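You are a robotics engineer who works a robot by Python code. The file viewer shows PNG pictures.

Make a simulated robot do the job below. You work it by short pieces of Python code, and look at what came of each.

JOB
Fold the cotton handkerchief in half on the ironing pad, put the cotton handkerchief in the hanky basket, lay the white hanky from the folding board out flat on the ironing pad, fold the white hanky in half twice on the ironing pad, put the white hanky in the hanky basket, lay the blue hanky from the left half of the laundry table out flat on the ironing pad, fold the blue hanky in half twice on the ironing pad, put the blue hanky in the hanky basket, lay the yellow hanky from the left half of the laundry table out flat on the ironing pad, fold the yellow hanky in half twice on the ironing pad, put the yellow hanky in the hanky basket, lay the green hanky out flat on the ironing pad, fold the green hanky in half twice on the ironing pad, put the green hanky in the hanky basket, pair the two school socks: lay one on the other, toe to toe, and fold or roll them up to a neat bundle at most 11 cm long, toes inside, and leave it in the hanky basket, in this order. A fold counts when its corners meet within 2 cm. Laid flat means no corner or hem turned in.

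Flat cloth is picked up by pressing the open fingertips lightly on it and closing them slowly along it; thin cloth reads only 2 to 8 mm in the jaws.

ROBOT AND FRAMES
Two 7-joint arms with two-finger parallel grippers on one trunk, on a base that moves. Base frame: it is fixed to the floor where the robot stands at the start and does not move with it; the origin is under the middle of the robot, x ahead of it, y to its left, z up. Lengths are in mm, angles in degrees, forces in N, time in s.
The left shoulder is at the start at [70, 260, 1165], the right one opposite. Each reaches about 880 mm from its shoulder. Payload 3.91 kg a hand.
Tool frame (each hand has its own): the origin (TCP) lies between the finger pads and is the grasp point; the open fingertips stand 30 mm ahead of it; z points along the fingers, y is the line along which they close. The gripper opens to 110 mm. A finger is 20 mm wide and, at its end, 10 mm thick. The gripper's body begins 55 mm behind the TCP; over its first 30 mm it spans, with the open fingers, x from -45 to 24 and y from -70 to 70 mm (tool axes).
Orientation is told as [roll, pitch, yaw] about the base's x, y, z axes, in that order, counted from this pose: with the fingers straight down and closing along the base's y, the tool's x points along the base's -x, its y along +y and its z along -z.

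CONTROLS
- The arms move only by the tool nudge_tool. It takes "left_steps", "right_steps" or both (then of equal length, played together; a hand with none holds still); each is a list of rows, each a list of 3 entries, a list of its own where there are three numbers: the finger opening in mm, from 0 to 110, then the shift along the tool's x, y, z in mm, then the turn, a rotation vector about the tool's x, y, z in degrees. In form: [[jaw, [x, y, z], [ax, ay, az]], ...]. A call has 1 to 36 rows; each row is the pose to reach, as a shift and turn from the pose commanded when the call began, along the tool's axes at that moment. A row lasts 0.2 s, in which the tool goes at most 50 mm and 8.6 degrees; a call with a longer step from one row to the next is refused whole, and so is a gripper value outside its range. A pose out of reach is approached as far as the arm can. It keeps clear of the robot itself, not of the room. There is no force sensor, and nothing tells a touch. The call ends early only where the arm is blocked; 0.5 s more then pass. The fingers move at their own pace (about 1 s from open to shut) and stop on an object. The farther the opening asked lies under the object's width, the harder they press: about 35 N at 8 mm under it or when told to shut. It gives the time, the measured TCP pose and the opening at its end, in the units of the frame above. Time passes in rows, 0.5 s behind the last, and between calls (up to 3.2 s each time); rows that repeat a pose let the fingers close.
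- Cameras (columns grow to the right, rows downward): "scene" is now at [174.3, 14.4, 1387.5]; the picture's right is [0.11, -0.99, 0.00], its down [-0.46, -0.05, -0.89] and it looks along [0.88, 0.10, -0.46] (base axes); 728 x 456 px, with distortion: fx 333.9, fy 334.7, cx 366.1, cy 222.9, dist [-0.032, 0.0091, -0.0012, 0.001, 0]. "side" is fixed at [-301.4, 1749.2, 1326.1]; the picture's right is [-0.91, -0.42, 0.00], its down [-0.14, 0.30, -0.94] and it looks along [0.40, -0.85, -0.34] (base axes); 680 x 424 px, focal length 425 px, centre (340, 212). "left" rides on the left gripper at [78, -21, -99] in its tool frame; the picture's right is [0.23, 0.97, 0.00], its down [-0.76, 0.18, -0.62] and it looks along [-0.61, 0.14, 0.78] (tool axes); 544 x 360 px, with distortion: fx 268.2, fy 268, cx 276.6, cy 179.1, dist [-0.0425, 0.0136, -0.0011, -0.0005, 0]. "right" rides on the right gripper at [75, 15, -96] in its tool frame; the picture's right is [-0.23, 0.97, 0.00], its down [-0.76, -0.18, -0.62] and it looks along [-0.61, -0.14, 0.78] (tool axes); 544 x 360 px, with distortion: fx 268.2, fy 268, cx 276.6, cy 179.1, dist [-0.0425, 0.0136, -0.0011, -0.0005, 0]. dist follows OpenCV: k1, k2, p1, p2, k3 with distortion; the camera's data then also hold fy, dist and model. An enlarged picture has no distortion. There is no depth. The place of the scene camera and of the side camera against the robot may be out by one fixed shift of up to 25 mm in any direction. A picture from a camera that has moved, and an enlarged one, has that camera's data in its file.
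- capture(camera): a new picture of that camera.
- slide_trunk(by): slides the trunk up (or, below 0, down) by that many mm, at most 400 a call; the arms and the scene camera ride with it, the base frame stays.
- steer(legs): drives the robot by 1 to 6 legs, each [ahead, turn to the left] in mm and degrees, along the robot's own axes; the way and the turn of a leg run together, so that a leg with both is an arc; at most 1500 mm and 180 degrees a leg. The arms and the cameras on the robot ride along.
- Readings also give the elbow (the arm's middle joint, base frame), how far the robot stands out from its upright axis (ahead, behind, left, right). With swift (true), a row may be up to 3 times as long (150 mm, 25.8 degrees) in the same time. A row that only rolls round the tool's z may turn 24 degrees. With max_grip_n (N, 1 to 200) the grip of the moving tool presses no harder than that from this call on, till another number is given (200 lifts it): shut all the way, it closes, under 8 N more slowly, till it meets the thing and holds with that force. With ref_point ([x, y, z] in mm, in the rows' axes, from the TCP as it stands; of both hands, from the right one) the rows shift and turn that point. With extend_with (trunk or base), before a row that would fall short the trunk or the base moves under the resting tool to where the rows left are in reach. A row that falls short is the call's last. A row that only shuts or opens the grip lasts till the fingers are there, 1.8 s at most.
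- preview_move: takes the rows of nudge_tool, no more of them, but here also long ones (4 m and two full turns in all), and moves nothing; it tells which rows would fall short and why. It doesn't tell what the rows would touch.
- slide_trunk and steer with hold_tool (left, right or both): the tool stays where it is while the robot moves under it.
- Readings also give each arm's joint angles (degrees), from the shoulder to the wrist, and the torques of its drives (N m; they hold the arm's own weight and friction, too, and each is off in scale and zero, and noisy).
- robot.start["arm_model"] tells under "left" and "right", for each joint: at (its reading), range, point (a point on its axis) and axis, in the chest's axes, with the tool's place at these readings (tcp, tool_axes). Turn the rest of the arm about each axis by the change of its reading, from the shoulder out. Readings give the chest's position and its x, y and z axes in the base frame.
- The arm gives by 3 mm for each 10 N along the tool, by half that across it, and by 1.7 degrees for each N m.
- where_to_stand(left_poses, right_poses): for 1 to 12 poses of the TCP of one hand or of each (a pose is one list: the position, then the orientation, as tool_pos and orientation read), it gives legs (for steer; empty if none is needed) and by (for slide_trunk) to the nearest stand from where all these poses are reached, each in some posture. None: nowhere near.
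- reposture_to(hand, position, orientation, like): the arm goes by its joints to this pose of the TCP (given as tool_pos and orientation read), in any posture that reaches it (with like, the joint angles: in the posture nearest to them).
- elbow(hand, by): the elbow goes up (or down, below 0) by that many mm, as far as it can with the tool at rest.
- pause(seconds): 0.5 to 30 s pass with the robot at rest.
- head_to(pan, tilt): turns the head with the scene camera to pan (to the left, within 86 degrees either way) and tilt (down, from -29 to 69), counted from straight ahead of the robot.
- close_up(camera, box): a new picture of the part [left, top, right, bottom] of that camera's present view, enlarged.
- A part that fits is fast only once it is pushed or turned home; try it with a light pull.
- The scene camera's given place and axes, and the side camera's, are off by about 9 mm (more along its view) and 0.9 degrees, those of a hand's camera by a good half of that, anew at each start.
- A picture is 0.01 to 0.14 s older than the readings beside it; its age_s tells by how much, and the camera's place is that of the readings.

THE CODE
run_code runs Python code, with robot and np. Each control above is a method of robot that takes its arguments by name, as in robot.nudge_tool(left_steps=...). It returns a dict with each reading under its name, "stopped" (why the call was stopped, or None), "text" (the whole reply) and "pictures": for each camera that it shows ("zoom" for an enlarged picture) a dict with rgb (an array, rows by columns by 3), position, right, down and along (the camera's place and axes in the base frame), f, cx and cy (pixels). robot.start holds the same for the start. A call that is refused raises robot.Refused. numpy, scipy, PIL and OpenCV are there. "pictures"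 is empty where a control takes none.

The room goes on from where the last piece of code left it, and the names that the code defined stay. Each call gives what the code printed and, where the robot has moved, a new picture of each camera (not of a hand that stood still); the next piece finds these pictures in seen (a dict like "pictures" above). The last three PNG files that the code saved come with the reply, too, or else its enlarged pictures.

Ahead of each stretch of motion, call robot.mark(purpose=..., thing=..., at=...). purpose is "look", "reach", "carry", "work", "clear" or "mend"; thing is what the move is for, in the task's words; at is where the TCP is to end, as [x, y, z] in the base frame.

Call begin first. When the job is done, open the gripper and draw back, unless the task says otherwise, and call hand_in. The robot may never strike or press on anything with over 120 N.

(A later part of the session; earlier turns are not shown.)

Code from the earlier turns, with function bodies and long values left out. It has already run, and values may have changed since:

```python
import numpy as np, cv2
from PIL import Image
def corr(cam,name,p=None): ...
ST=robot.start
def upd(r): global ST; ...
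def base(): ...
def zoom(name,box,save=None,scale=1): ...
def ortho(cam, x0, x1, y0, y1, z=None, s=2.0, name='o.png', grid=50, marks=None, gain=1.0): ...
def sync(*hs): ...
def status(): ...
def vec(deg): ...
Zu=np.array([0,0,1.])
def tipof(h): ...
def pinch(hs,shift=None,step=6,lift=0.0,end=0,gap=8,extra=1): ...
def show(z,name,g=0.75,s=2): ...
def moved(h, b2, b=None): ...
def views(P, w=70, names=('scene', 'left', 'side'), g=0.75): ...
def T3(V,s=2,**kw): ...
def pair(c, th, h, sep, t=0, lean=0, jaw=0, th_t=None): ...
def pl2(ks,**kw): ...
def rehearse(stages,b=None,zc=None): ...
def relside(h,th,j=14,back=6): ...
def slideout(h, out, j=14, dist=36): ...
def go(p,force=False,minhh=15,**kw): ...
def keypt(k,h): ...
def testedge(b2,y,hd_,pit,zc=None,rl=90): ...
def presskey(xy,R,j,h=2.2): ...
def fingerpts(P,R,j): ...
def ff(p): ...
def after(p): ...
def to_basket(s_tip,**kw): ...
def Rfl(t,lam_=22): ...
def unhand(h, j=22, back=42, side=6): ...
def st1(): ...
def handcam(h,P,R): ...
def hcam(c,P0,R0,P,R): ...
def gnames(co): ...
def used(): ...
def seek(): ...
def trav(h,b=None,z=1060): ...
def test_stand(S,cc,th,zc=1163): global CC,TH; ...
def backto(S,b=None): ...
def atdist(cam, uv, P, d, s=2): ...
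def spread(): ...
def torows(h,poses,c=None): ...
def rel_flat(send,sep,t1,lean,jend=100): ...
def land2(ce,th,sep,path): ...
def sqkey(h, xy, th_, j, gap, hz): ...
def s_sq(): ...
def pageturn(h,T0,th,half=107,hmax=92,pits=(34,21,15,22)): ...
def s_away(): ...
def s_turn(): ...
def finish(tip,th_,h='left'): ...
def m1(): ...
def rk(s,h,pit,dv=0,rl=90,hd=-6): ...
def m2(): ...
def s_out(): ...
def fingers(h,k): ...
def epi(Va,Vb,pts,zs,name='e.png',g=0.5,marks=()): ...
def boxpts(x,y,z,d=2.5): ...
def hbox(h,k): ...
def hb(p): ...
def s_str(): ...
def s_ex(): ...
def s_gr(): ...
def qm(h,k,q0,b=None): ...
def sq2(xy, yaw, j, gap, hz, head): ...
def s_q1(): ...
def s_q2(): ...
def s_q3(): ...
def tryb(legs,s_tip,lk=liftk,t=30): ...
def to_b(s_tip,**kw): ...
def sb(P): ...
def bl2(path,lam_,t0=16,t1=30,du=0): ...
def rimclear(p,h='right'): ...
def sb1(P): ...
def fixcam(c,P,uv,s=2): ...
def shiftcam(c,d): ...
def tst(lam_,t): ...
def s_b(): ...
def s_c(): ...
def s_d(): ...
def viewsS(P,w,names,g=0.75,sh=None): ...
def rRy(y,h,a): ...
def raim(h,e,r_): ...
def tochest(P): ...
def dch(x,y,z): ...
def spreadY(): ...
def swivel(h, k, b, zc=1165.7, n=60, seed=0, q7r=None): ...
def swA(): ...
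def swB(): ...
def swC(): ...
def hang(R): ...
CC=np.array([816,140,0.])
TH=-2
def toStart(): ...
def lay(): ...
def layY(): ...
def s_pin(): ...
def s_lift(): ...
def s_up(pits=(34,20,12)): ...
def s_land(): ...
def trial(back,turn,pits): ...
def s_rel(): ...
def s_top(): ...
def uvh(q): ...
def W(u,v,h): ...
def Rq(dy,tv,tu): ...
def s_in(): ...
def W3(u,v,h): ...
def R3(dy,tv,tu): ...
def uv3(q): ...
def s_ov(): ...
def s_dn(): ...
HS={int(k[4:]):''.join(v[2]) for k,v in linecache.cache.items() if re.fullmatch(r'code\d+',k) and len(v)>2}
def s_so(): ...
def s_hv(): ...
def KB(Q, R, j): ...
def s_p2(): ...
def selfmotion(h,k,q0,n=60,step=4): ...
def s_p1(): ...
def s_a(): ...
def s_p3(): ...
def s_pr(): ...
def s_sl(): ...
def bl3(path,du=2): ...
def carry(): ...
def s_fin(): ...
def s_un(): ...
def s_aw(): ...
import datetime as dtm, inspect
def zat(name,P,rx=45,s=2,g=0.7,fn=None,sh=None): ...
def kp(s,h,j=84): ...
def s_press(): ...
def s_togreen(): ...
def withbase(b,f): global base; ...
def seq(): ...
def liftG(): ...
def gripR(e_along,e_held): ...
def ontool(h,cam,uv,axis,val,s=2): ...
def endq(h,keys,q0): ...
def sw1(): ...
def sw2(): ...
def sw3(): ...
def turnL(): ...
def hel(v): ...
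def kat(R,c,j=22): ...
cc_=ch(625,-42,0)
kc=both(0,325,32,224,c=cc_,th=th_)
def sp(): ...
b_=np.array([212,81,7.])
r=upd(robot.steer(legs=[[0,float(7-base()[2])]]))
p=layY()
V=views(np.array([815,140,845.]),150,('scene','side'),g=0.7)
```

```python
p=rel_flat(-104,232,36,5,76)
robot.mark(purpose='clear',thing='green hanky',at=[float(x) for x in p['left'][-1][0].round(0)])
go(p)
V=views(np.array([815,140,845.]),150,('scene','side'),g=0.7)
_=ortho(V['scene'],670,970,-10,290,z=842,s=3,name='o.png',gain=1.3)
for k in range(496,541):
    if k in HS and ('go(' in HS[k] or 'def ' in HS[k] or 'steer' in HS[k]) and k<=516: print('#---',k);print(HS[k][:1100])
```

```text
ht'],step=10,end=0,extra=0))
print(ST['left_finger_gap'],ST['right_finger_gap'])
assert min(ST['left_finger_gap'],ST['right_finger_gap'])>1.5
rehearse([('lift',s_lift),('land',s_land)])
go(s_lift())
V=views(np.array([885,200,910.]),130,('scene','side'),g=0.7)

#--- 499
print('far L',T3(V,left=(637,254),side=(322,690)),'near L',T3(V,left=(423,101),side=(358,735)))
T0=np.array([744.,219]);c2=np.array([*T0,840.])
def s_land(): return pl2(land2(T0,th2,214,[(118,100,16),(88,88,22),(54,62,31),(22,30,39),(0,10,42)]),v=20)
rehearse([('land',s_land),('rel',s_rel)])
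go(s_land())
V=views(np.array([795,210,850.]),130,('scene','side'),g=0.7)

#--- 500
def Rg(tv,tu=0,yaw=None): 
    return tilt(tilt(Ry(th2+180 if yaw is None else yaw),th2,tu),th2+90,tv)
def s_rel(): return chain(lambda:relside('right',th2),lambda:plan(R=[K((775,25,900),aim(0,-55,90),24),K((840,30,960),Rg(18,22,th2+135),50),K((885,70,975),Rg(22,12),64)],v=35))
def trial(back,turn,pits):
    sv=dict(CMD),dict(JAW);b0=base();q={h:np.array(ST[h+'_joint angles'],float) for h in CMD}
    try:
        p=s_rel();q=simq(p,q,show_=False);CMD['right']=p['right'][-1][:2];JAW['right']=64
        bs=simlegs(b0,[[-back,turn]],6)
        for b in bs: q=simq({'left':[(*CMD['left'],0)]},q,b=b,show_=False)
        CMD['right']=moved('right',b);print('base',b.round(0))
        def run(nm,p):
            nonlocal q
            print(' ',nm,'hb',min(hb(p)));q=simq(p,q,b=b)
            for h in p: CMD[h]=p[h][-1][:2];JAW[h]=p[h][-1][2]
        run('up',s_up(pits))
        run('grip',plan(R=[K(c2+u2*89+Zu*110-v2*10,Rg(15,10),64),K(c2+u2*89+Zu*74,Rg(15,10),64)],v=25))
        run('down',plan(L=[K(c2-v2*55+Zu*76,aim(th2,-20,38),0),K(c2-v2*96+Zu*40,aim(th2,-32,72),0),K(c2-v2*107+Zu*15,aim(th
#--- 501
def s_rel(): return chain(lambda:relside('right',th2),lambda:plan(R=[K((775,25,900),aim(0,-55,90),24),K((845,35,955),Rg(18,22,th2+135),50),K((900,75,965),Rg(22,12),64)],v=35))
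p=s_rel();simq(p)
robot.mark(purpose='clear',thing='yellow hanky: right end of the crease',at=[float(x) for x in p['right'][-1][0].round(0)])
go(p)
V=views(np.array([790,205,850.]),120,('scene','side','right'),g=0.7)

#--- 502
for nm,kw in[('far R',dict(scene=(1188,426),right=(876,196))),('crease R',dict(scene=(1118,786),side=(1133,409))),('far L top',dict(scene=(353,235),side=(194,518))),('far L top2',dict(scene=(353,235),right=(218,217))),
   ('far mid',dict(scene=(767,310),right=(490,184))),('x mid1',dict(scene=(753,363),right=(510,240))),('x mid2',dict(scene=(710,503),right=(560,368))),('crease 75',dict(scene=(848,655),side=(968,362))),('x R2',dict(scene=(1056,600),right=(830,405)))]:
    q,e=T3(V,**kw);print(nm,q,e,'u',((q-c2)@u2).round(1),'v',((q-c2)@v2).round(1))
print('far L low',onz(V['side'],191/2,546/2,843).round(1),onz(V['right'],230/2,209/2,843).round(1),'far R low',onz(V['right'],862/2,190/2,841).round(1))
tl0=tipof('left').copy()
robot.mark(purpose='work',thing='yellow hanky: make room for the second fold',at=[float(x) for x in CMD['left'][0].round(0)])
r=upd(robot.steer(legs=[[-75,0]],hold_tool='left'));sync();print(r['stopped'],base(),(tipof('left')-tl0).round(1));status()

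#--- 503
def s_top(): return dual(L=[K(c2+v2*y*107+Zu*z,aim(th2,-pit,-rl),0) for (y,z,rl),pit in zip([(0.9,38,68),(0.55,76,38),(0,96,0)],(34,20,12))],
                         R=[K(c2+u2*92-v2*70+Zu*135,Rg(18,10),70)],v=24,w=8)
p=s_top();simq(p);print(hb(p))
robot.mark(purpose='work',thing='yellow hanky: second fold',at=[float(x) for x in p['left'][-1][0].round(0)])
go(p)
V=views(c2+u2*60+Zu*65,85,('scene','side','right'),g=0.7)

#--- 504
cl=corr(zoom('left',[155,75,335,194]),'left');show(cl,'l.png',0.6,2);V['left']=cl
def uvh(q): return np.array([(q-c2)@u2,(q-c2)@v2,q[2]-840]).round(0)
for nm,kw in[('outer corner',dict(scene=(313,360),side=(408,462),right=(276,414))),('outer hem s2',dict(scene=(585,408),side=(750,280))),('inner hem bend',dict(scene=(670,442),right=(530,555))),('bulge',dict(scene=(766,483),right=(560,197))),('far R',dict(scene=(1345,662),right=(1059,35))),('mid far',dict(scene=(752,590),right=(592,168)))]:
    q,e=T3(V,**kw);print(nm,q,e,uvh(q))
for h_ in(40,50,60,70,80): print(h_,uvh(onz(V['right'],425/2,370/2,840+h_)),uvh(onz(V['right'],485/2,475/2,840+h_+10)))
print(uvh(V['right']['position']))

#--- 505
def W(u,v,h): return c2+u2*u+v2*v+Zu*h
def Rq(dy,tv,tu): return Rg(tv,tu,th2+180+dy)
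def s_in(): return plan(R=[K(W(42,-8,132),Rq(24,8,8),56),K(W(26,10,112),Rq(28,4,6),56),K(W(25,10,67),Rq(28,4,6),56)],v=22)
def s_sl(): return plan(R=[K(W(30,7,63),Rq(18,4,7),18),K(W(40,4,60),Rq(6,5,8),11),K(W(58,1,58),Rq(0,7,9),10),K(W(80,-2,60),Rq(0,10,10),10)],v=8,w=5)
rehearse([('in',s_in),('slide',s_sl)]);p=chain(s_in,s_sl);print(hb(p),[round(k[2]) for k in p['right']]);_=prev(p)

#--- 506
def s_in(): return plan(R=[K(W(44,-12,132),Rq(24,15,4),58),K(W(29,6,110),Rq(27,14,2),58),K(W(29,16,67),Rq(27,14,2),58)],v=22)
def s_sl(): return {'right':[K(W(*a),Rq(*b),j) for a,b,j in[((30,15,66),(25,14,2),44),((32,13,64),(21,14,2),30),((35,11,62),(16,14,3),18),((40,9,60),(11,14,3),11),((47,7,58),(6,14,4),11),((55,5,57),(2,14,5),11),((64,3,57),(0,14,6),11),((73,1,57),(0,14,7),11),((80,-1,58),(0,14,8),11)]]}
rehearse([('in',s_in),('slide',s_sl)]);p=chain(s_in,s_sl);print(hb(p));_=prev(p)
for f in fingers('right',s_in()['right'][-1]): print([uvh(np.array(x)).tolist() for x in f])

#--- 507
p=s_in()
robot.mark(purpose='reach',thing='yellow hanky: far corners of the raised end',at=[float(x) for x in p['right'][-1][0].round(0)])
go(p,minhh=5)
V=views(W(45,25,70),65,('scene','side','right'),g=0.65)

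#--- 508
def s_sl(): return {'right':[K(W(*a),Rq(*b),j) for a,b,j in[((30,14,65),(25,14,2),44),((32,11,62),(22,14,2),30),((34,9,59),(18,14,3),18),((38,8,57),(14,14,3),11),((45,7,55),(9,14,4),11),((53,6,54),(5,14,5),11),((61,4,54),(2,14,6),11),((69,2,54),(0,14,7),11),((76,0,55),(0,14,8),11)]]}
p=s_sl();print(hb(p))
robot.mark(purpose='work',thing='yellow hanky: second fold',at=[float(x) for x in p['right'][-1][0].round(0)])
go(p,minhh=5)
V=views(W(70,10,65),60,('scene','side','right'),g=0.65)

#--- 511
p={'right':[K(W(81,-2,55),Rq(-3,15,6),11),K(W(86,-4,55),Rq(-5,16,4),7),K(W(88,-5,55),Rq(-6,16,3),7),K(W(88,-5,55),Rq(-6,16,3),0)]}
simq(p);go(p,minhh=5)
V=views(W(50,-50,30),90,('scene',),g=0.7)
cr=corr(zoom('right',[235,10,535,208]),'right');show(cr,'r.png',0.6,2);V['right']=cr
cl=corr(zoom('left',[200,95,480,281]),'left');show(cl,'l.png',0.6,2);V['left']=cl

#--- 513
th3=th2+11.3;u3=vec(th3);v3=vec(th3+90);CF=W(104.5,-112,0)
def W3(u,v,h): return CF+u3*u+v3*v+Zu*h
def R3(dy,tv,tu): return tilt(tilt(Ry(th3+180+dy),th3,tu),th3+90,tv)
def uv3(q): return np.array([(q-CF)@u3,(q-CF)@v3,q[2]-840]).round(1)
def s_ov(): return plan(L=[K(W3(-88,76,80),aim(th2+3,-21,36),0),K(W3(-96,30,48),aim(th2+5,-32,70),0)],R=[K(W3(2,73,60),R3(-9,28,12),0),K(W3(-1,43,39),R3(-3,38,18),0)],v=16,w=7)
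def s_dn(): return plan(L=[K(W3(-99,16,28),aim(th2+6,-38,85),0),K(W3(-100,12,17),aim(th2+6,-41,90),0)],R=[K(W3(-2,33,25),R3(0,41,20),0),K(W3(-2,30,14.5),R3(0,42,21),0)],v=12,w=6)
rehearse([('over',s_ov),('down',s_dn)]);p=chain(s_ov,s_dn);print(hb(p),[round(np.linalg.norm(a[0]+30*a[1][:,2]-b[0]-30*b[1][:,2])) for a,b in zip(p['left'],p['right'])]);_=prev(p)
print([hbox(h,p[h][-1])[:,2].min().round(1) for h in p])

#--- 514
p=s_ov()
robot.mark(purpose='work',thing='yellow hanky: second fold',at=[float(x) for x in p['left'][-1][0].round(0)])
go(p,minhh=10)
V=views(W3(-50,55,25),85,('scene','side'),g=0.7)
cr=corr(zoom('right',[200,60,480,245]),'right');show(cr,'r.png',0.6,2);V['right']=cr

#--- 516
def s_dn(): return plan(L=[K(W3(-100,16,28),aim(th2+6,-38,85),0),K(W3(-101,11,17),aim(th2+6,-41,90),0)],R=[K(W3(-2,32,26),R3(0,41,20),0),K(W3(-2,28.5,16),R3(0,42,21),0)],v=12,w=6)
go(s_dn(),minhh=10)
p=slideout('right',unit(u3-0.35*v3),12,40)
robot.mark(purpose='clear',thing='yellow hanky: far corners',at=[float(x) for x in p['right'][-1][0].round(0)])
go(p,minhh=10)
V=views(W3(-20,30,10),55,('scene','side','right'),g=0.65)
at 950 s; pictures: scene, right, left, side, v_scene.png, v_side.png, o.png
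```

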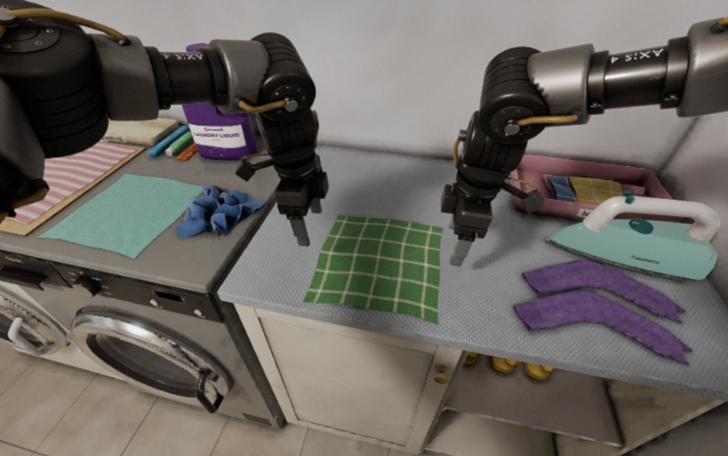

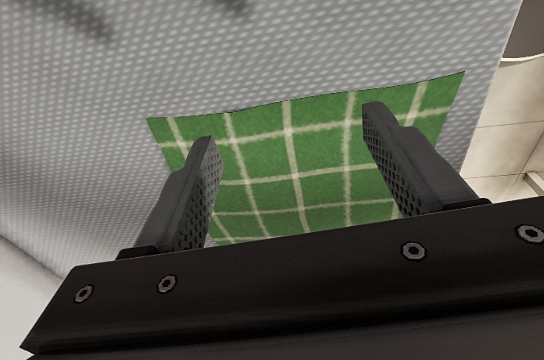

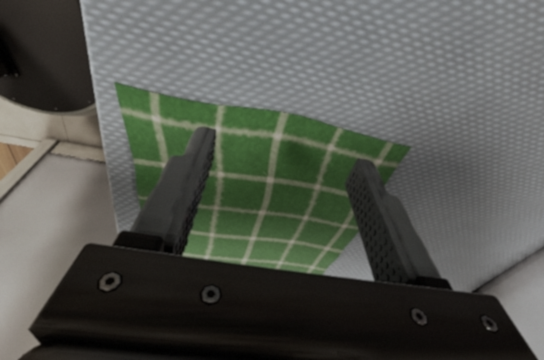

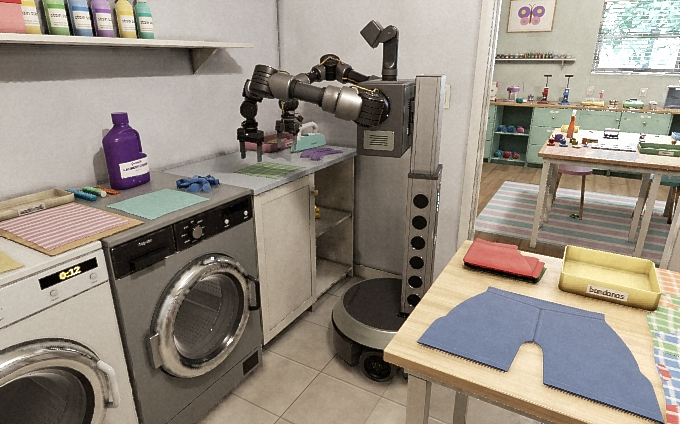

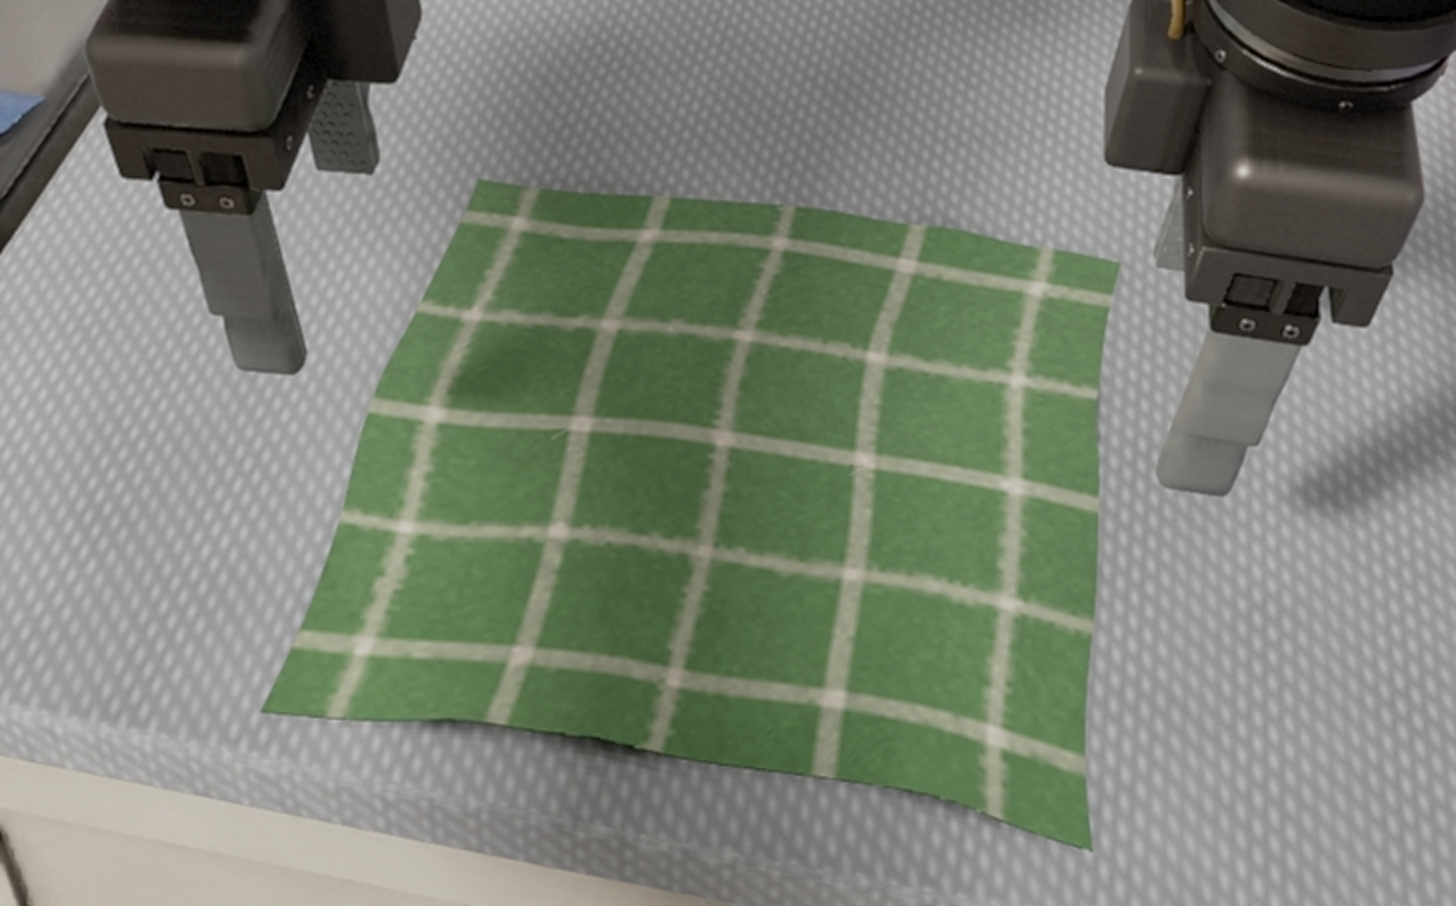

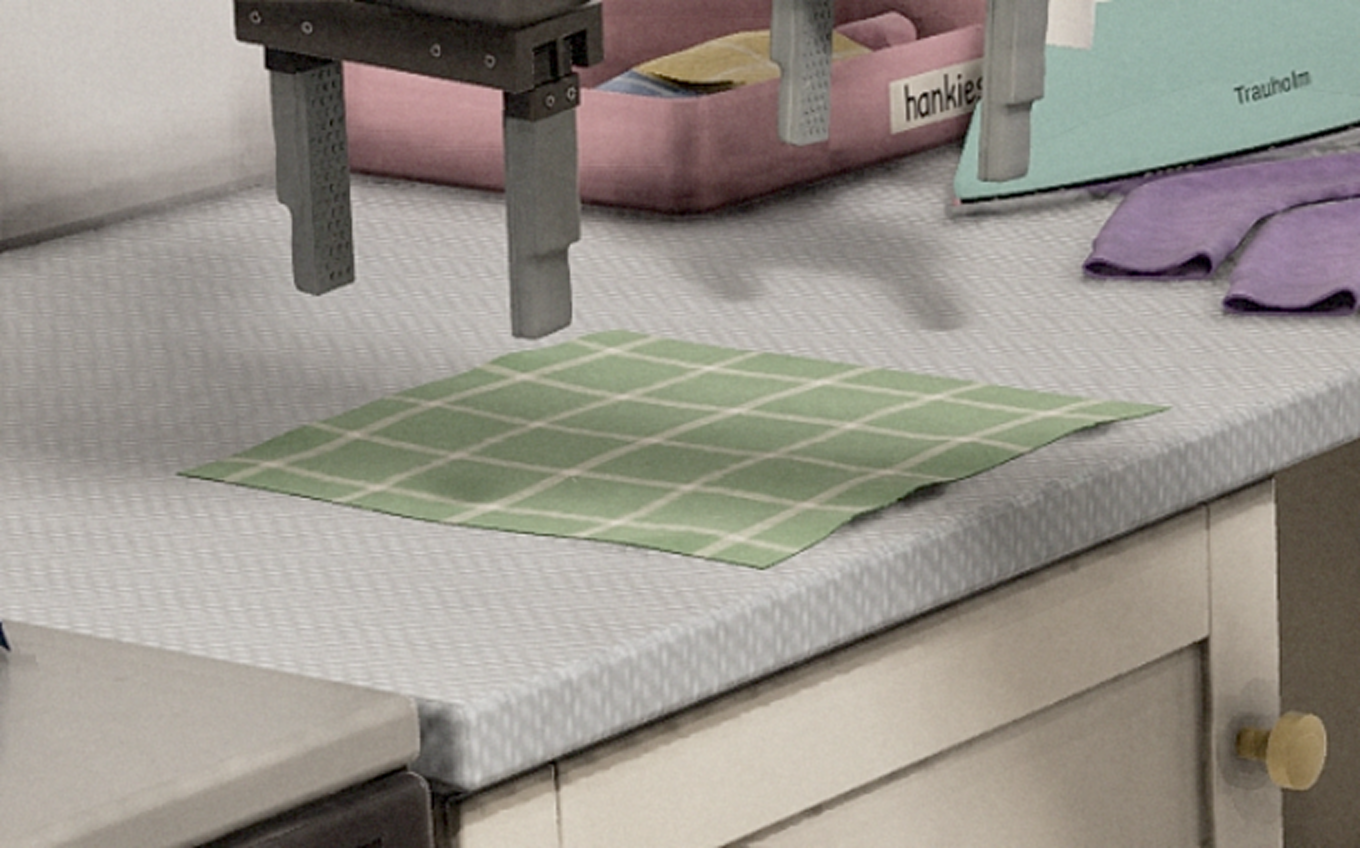

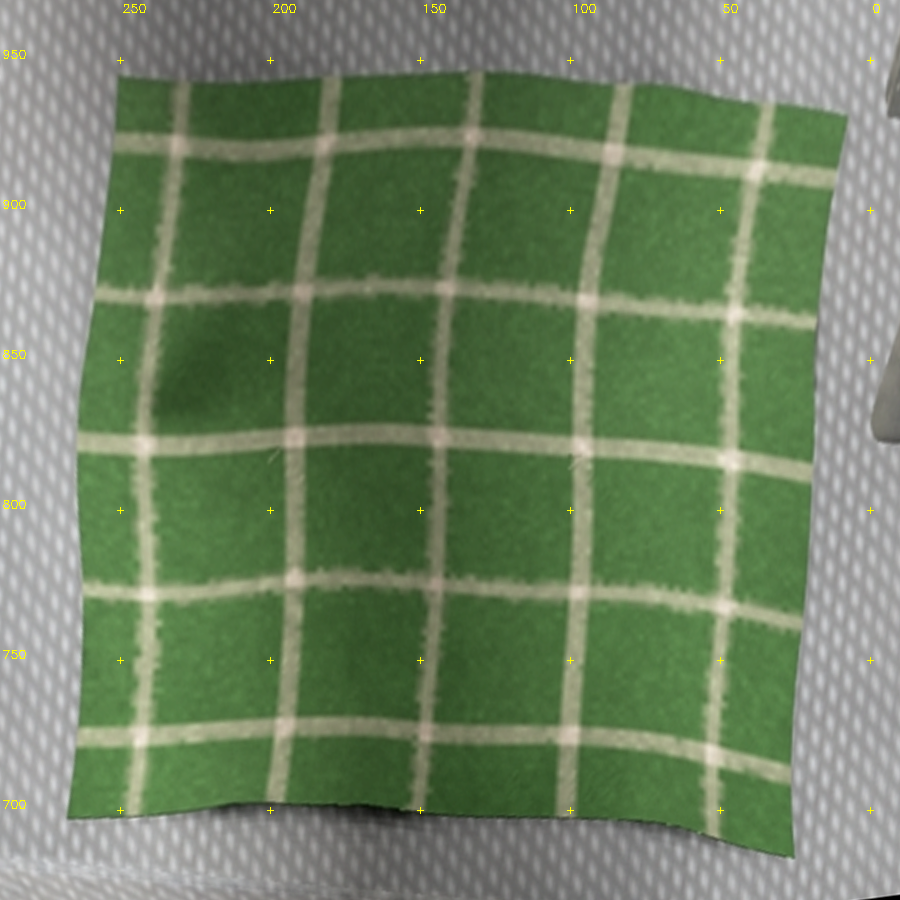

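```python
cl=corr(zoom('left',[90,50,430,275]),'left');cr=corr(zoom('right',[130,30,480,262]),'right')
_=ortho(cl,670,970,180,290,z=841.5,s=3,name='ol.png',gain=1.3);_=ortho(cr,670,970,-10,100,z=841.5,s=3,name='or.png',gain=1.5)
Image.fromarray(np.hstack([np.array(Image.open('ol.png')),np.array(Image.open('or.png'))])).save('o.png')
import os;os.remove('ol.png');os.remove('or.png')
print(HS[496]);print(HS[497]);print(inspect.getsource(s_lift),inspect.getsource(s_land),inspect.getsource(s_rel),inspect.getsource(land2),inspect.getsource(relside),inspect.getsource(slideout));status()
```

```text
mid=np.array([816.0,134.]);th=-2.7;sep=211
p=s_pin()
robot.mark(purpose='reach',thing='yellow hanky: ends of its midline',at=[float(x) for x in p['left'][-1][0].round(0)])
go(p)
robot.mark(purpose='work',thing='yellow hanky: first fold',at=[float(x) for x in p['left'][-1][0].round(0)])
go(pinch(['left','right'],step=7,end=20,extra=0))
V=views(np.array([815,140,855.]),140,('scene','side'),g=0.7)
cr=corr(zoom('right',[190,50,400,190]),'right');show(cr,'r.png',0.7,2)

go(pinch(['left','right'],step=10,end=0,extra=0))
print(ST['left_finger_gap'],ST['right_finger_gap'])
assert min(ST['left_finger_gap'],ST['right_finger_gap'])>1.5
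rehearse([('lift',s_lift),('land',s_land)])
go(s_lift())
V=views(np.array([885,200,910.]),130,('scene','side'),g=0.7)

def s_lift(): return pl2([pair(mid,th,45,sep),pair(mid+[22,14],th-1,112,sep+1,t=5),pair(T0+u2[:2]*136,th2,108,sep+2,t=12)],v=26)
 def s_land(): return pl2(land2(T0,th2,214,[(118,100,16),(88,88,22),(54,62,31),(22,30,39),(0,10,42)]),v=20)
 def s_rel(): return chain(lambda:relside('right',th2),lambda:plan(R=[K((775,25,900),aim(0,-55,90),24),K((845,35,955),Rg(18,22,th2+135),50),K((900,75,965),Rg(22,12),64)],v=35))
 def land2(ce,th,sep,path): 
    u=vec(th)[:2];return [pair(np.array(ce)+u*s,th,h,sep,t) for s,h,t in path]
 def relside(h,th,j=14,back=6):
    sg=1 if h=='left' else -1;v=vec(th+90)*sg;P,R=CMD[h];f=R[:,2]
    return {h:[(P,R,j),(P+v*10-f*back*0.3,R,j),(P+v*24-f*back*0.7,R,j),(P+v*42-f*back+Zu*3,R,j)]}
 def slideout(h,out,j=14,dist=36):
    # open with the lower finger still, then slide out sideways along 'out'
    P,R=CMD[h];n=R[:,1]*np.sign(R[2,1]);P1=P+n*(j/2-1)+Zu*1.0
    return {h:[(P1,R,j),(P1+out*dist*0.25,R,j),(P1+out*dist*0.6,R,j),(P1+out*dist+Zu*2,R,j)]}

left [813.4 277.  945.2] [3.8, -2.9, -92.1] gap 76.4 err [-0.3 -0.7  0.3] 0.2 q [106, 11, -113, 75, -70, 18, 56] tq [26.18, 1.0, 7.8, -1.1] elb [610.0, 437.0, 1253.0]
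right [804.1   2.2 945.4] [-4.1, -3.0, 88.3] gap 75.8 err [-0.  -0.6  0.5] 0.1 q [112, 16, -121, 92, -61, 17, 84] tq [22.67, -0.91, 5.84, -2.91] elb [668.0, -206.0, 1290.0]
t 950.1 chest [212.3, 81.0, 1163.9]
at 950 s; pictures: o.png
```

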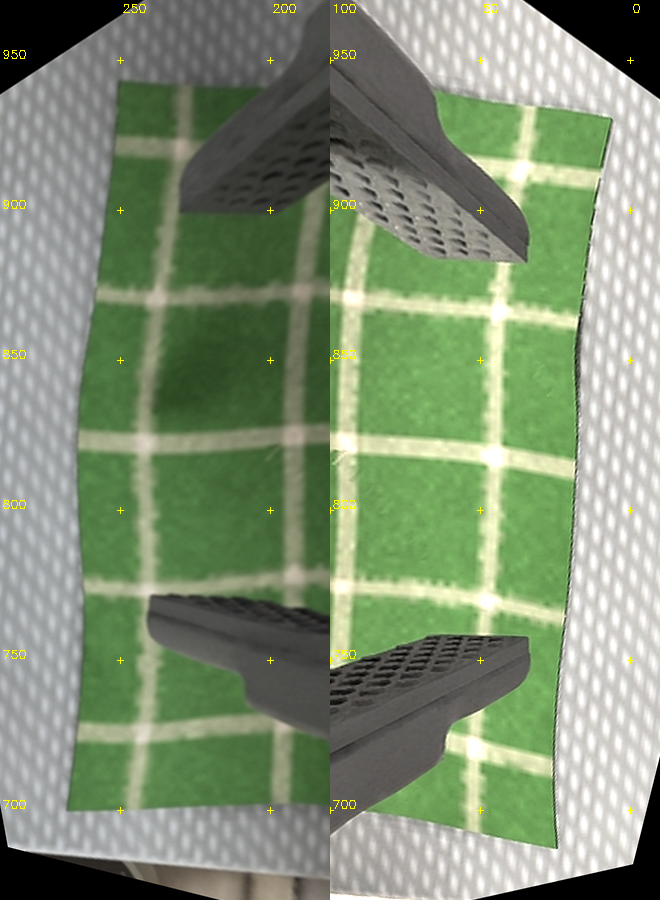

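```python
mid=np.array([816.3,141.]);th=-2.7;sep=211
p=s_pin()
robot.mark(purpose='reach',thing='green hanky: ends of its midline',at=[float(x) for x in p['left'][-1][0].round(0)])
go(p)
robot.mark(purpose='work',thing='green hanky: first fold',at=[float(x) for x in p['left'][-1][0].round(0)])
go(pinch(['left','right'],step=7,end=20,extra=0))
V=views(np.array([815,140,855.]),140,('scene','side'),g=0.7)
cr=corr(zoom('right',[190,50,400,190]),'right');show(cr,'r.png',0.7,2)
```

```text
left {'wall': 712, 'back': 363, 'shelf': 258, 'top': 80, 'err': 0} end q [  98.    2. -118.   61.  -69.   20.   52.] elbow [ 628.  375. 1201.]
right {'wall': 262, 'back': 357, 'shelf': 250, 'top': 80, 'err': 0} end q [ 103.    7. -125.   79.  -60.   19.   83.] elbow [ 684. -145. 1234.]
6 rows; every row is in reach
left [820.5 246.  871.4] [0.1, -0.1, -92.4] gap 76.4 err [-0.8 -0.4  1.9] 0.3 q [98, 2, -117, 62, -70, 19, 52] tq [26.01, -0.6, 5.03, -1.8] elb [628.0, 377.0, 1200.0]
right [811.3  35.1 871.5] [0.0, -0.4, 87.2] gap 75.8 err [-0.  -0.5  2. ] 0.4 q [104, 7, -125, 79, -59, 19, 83] tq [21.17, -0.43, 4.33, -3.0] elb [684.0, -147.0, 1236.0]
t 951.7 chest [211.8, 80.7, 1163.0]
left {'wall': 713, 'back': 363, 'shelf': 281, 'top': 80, 'err': 0} end q [  98.    2. -117.   61.  -69.   20.   52.] elbow [ 628.  375. 1199.]
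right {'wall': 295, 'back': 357, 'shelf': 280, 'top': 80, 'err': 0} end q [ 104.    7. -125.   79.  -59.   19.   83.] elbow [ 683. -144. 1234.]
8 rows; every row is in reach
left [819.8 246.4 871.4] [0.1, 0.0, -92.4] gap 19.4 err [-1.5  0.   1.9] 0.3 q [98, 2, -117, 62, -70, 19, 52] tq [27.05, 1.55, 6.14, -0.42] elb [628.0, 377.0, 1200.0]
right [810.9  35.7 871.5] [-0.1, -0.3, 87.2] gap 18.2 err [-0.4  0.1  2. ] 0.3 q [104, 7, -125, 79, -59, 19, 83] tq [22.26, -0.4, 4.68, -2.88] elb [684.0, -146.0, 1235.0]
t 956.1 chest [211.5, 81.0, 1162.8]
at 956 s; pictures: scene, right, left, side, v_scene.png, v_side.png, r.png
```

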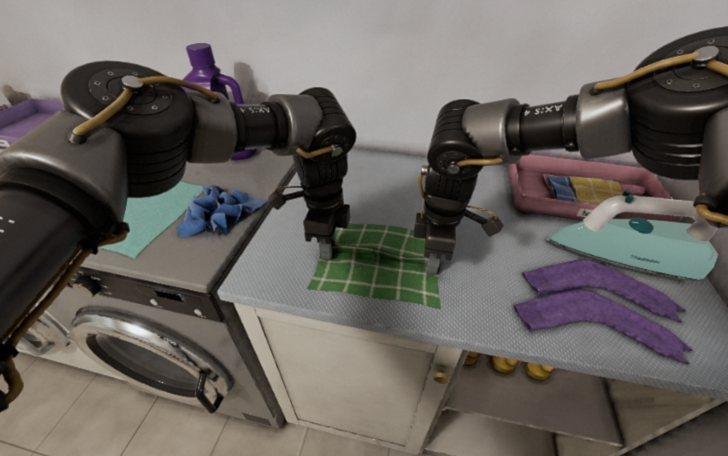

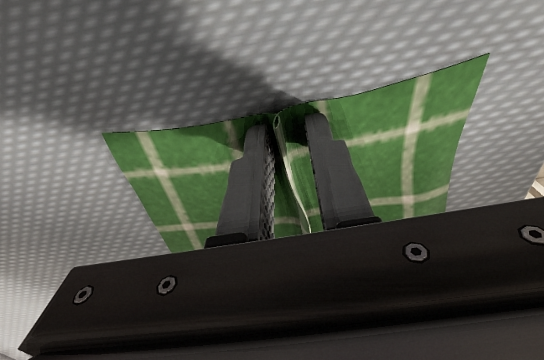

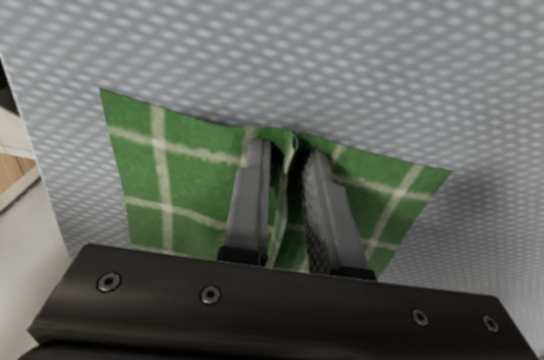

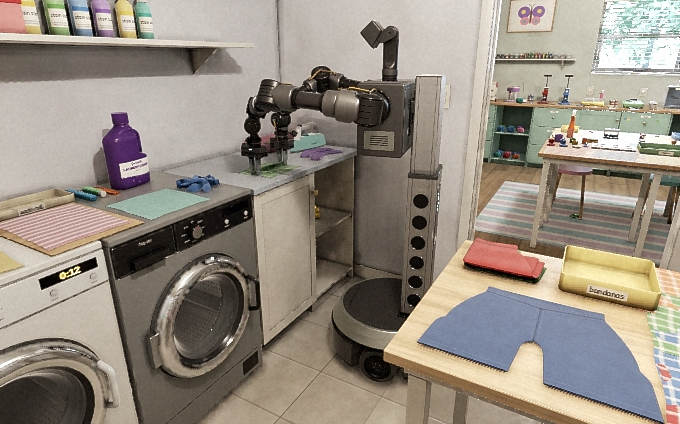

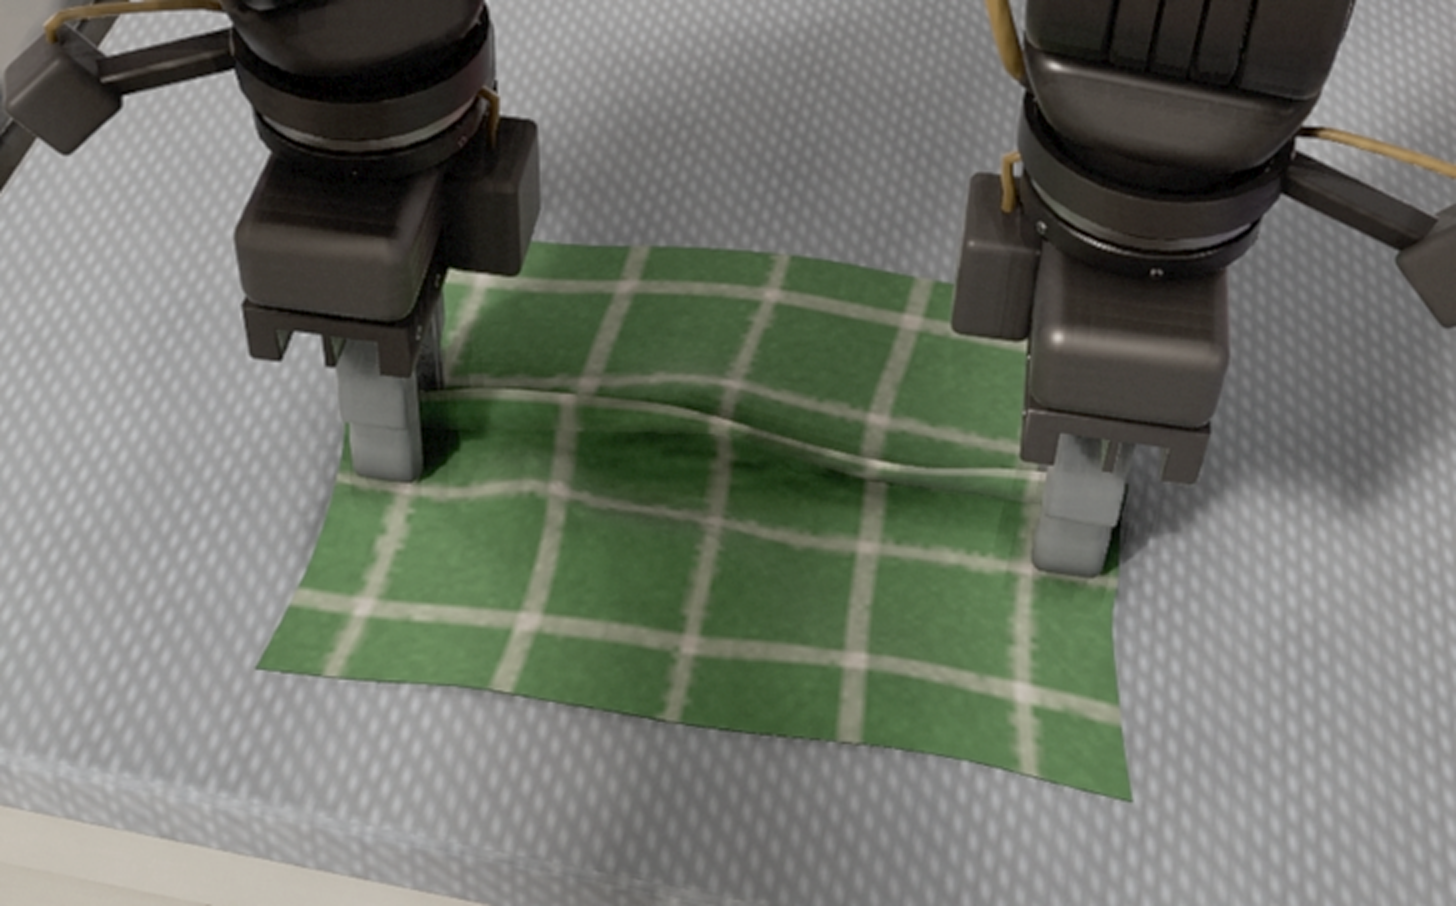

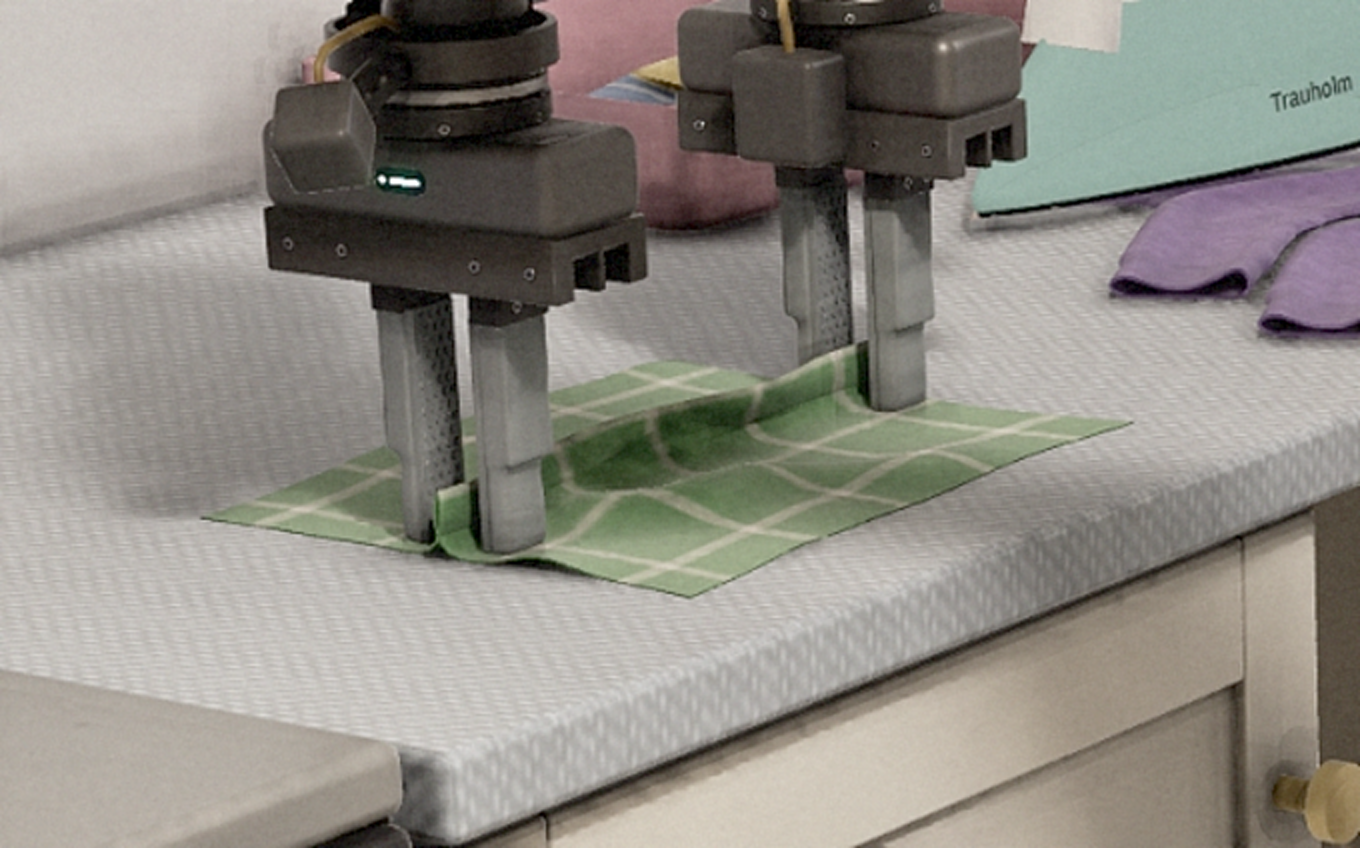

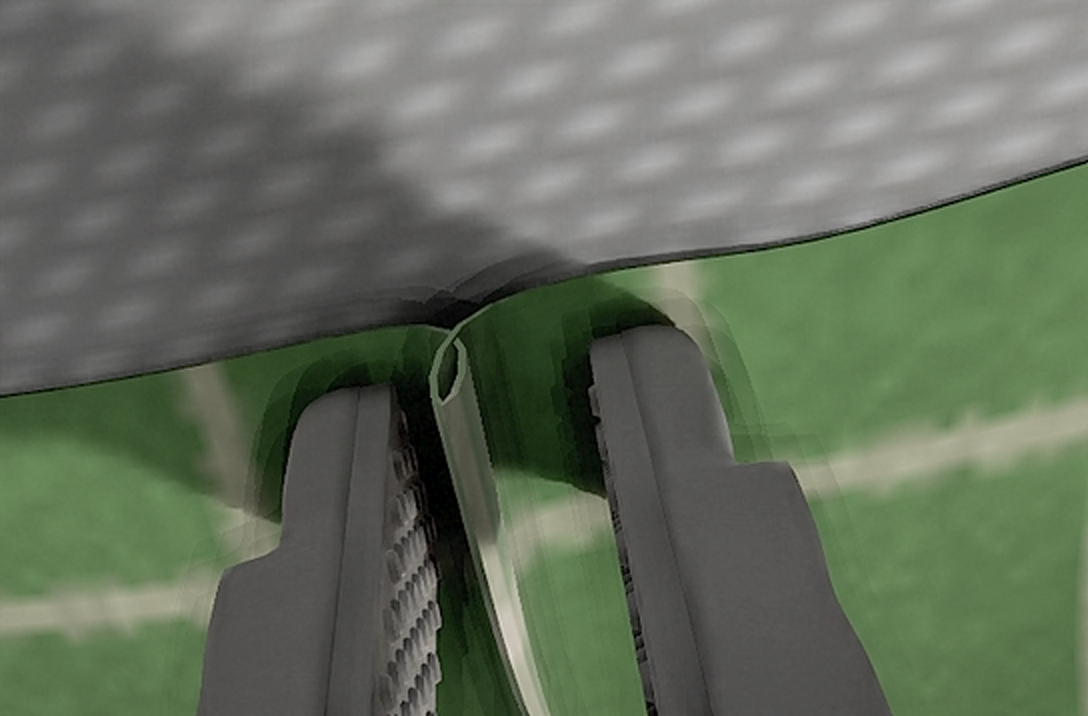

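```python
go(pinch(['left','right'],step=10,end=0,extra=0))
print(ST['left_finger_gap'],ST['right_finger_gap'])
assert min(ST['left_finger_gap'],ST['right_finger_gap'])>1.5
T0=np.array([744.,219]);th2=-8;u2=vec(th2);v2=vec(th2+90);c2=np.array([*T0,840.])
def s_lift(): return pl2([pair(mid,th,45,sep),pair(mid+[22,14],th-1,112,sep+1,t=5),pair(T0+u2[:2]*144,th2,108,sep+2,t=12)],v=26)
rehearse([('lift',s_lift),('land',s_land)])
go(s_lift())
V=views(np.array([885,200,910.]),130,('scene','side'),g=0.7)
cl=corr(zoom('left',[100,20,440,245]),'left');show(cl,'l.png',0.6,2);V['left']=cl
```

```text
left {'wall': 712, 'back': 363, 'shelf': 281, 'top': 80, 'err': 0} end q [  98.    2. -117.   61.  -69.   20.   52.] elbow [ 627.  375. 1199.]
right {'wall': 295, 'back': 357, 'shelf': 280, 'top': 80, 'err': 0} end q [ 104.    7. -125.   79.  -59.   19.   83.] elbow [ 683. -144. 1234.]
2 rows; every row is in reach
left [820.2 246.  871.3] [0.2, 0.0, -92.4] gap 2.2 err [-1.1 -0.4  1.8] 0.4 q [98, 2, -117, 62, -70, 19, 52] tq [26.03, 1.66, 5.49, -2.01] elb [628.0, 377.0, 1200.0]
right [811.3  35.5 871.5] [-0.3, -0.3, 87.5] gap 2.2 err [-0.  -0.1  2. ] 0.5 q [104, 7, -125, 79, -59, 19, 83] tq [22.21, -0.13, 4.64, -2.5] elb [684.0, -147.0, 1235.0]
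t 958.1 chest [211.7, 80.9, 1162.8]
2.2 2.2
lift 9 rows, hh 111
left {'wall': 711, 'back': 307, 'shelf': 209, 'top': 93, 'err': 0} end q [ 107.    6. -120.   54.  -66.   23.   38.] elbow [ 614.  399. 1259.]
right {'wall': 292, 'back': 318, 'shelf': 227, 'top': 93, 'err': 0} end q [ 112.   -4. -124.   66.  -64.   23.   86.] elbow [ 658.  -79. 1289.]
   left margin [62, 25, 27, 52, 11, 92, 120] err 0.5
   right margin [56, 19, 22, 64, 19, 90, 86] err 0.5
land 11 rows, hh 113
left {'wall': 782, 'back': 320, 'shelf': 222, 'top': 36, 'err': 0} end q [  95.   35. -117.  121.  -47.  -46.   59.] elbow [ 552.  578. 1180.]
right {'wall': 318, 'back': 331, 'shelf': 241, 'top': 45, 'err': 0} end q [ 106.  -19. -128.  109.  -78.  -25.  145.] elbow [ 633.   17. 1242.]
   left margin [63, 32, 30, 23, 19, 69, 111] err 0.2
   right margin [57, 4, 19, 35, 6, 90, 27] err 0.2
left {'wall': 711, 'back': 307, 'shelf': 209, 'top': 93, 'err': 0} end q [ 107.    6. -120.   54.  -66.   23.   38.] elbow [ 614.  399. 1259.]
right {'wall': 292, 'back': 318, 'shelf': 227, 'top': 93, 'err': 0} end q [ 112.   -4. -124.   66.  -64.   23.   86.] elbow [ 658.  -79. 1289.]
9 rows; every row is in reach
left [894.6 304.5 977.6] [12.1, 0.2, -98.0] gap 2.2 err [-0.6 -0.8  0.3] 0.2 q [107, 6, -120, 55, -66, 23, 39] tq [28.68, 1.34, 6.41, -2.02] elb [614.0, 401.0, 1261.0]
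right [865.3  93.4 977.3] [-12.1, -0.2, 81.9] gap 2.2 err [-0.3 -1.  -0. ] 0.2 q [112, -3, -124, 67, -64, 22, 86] tq [24.86, 2.72, 4.82, -4.68] elb [659.0, -82.0, 1290.0]
t 960.4 chest [212.5, 80.8, 1162.8]
at 961 s; pictures: scene, right, left, side, v_scene.png, v_side.png, l.png
```

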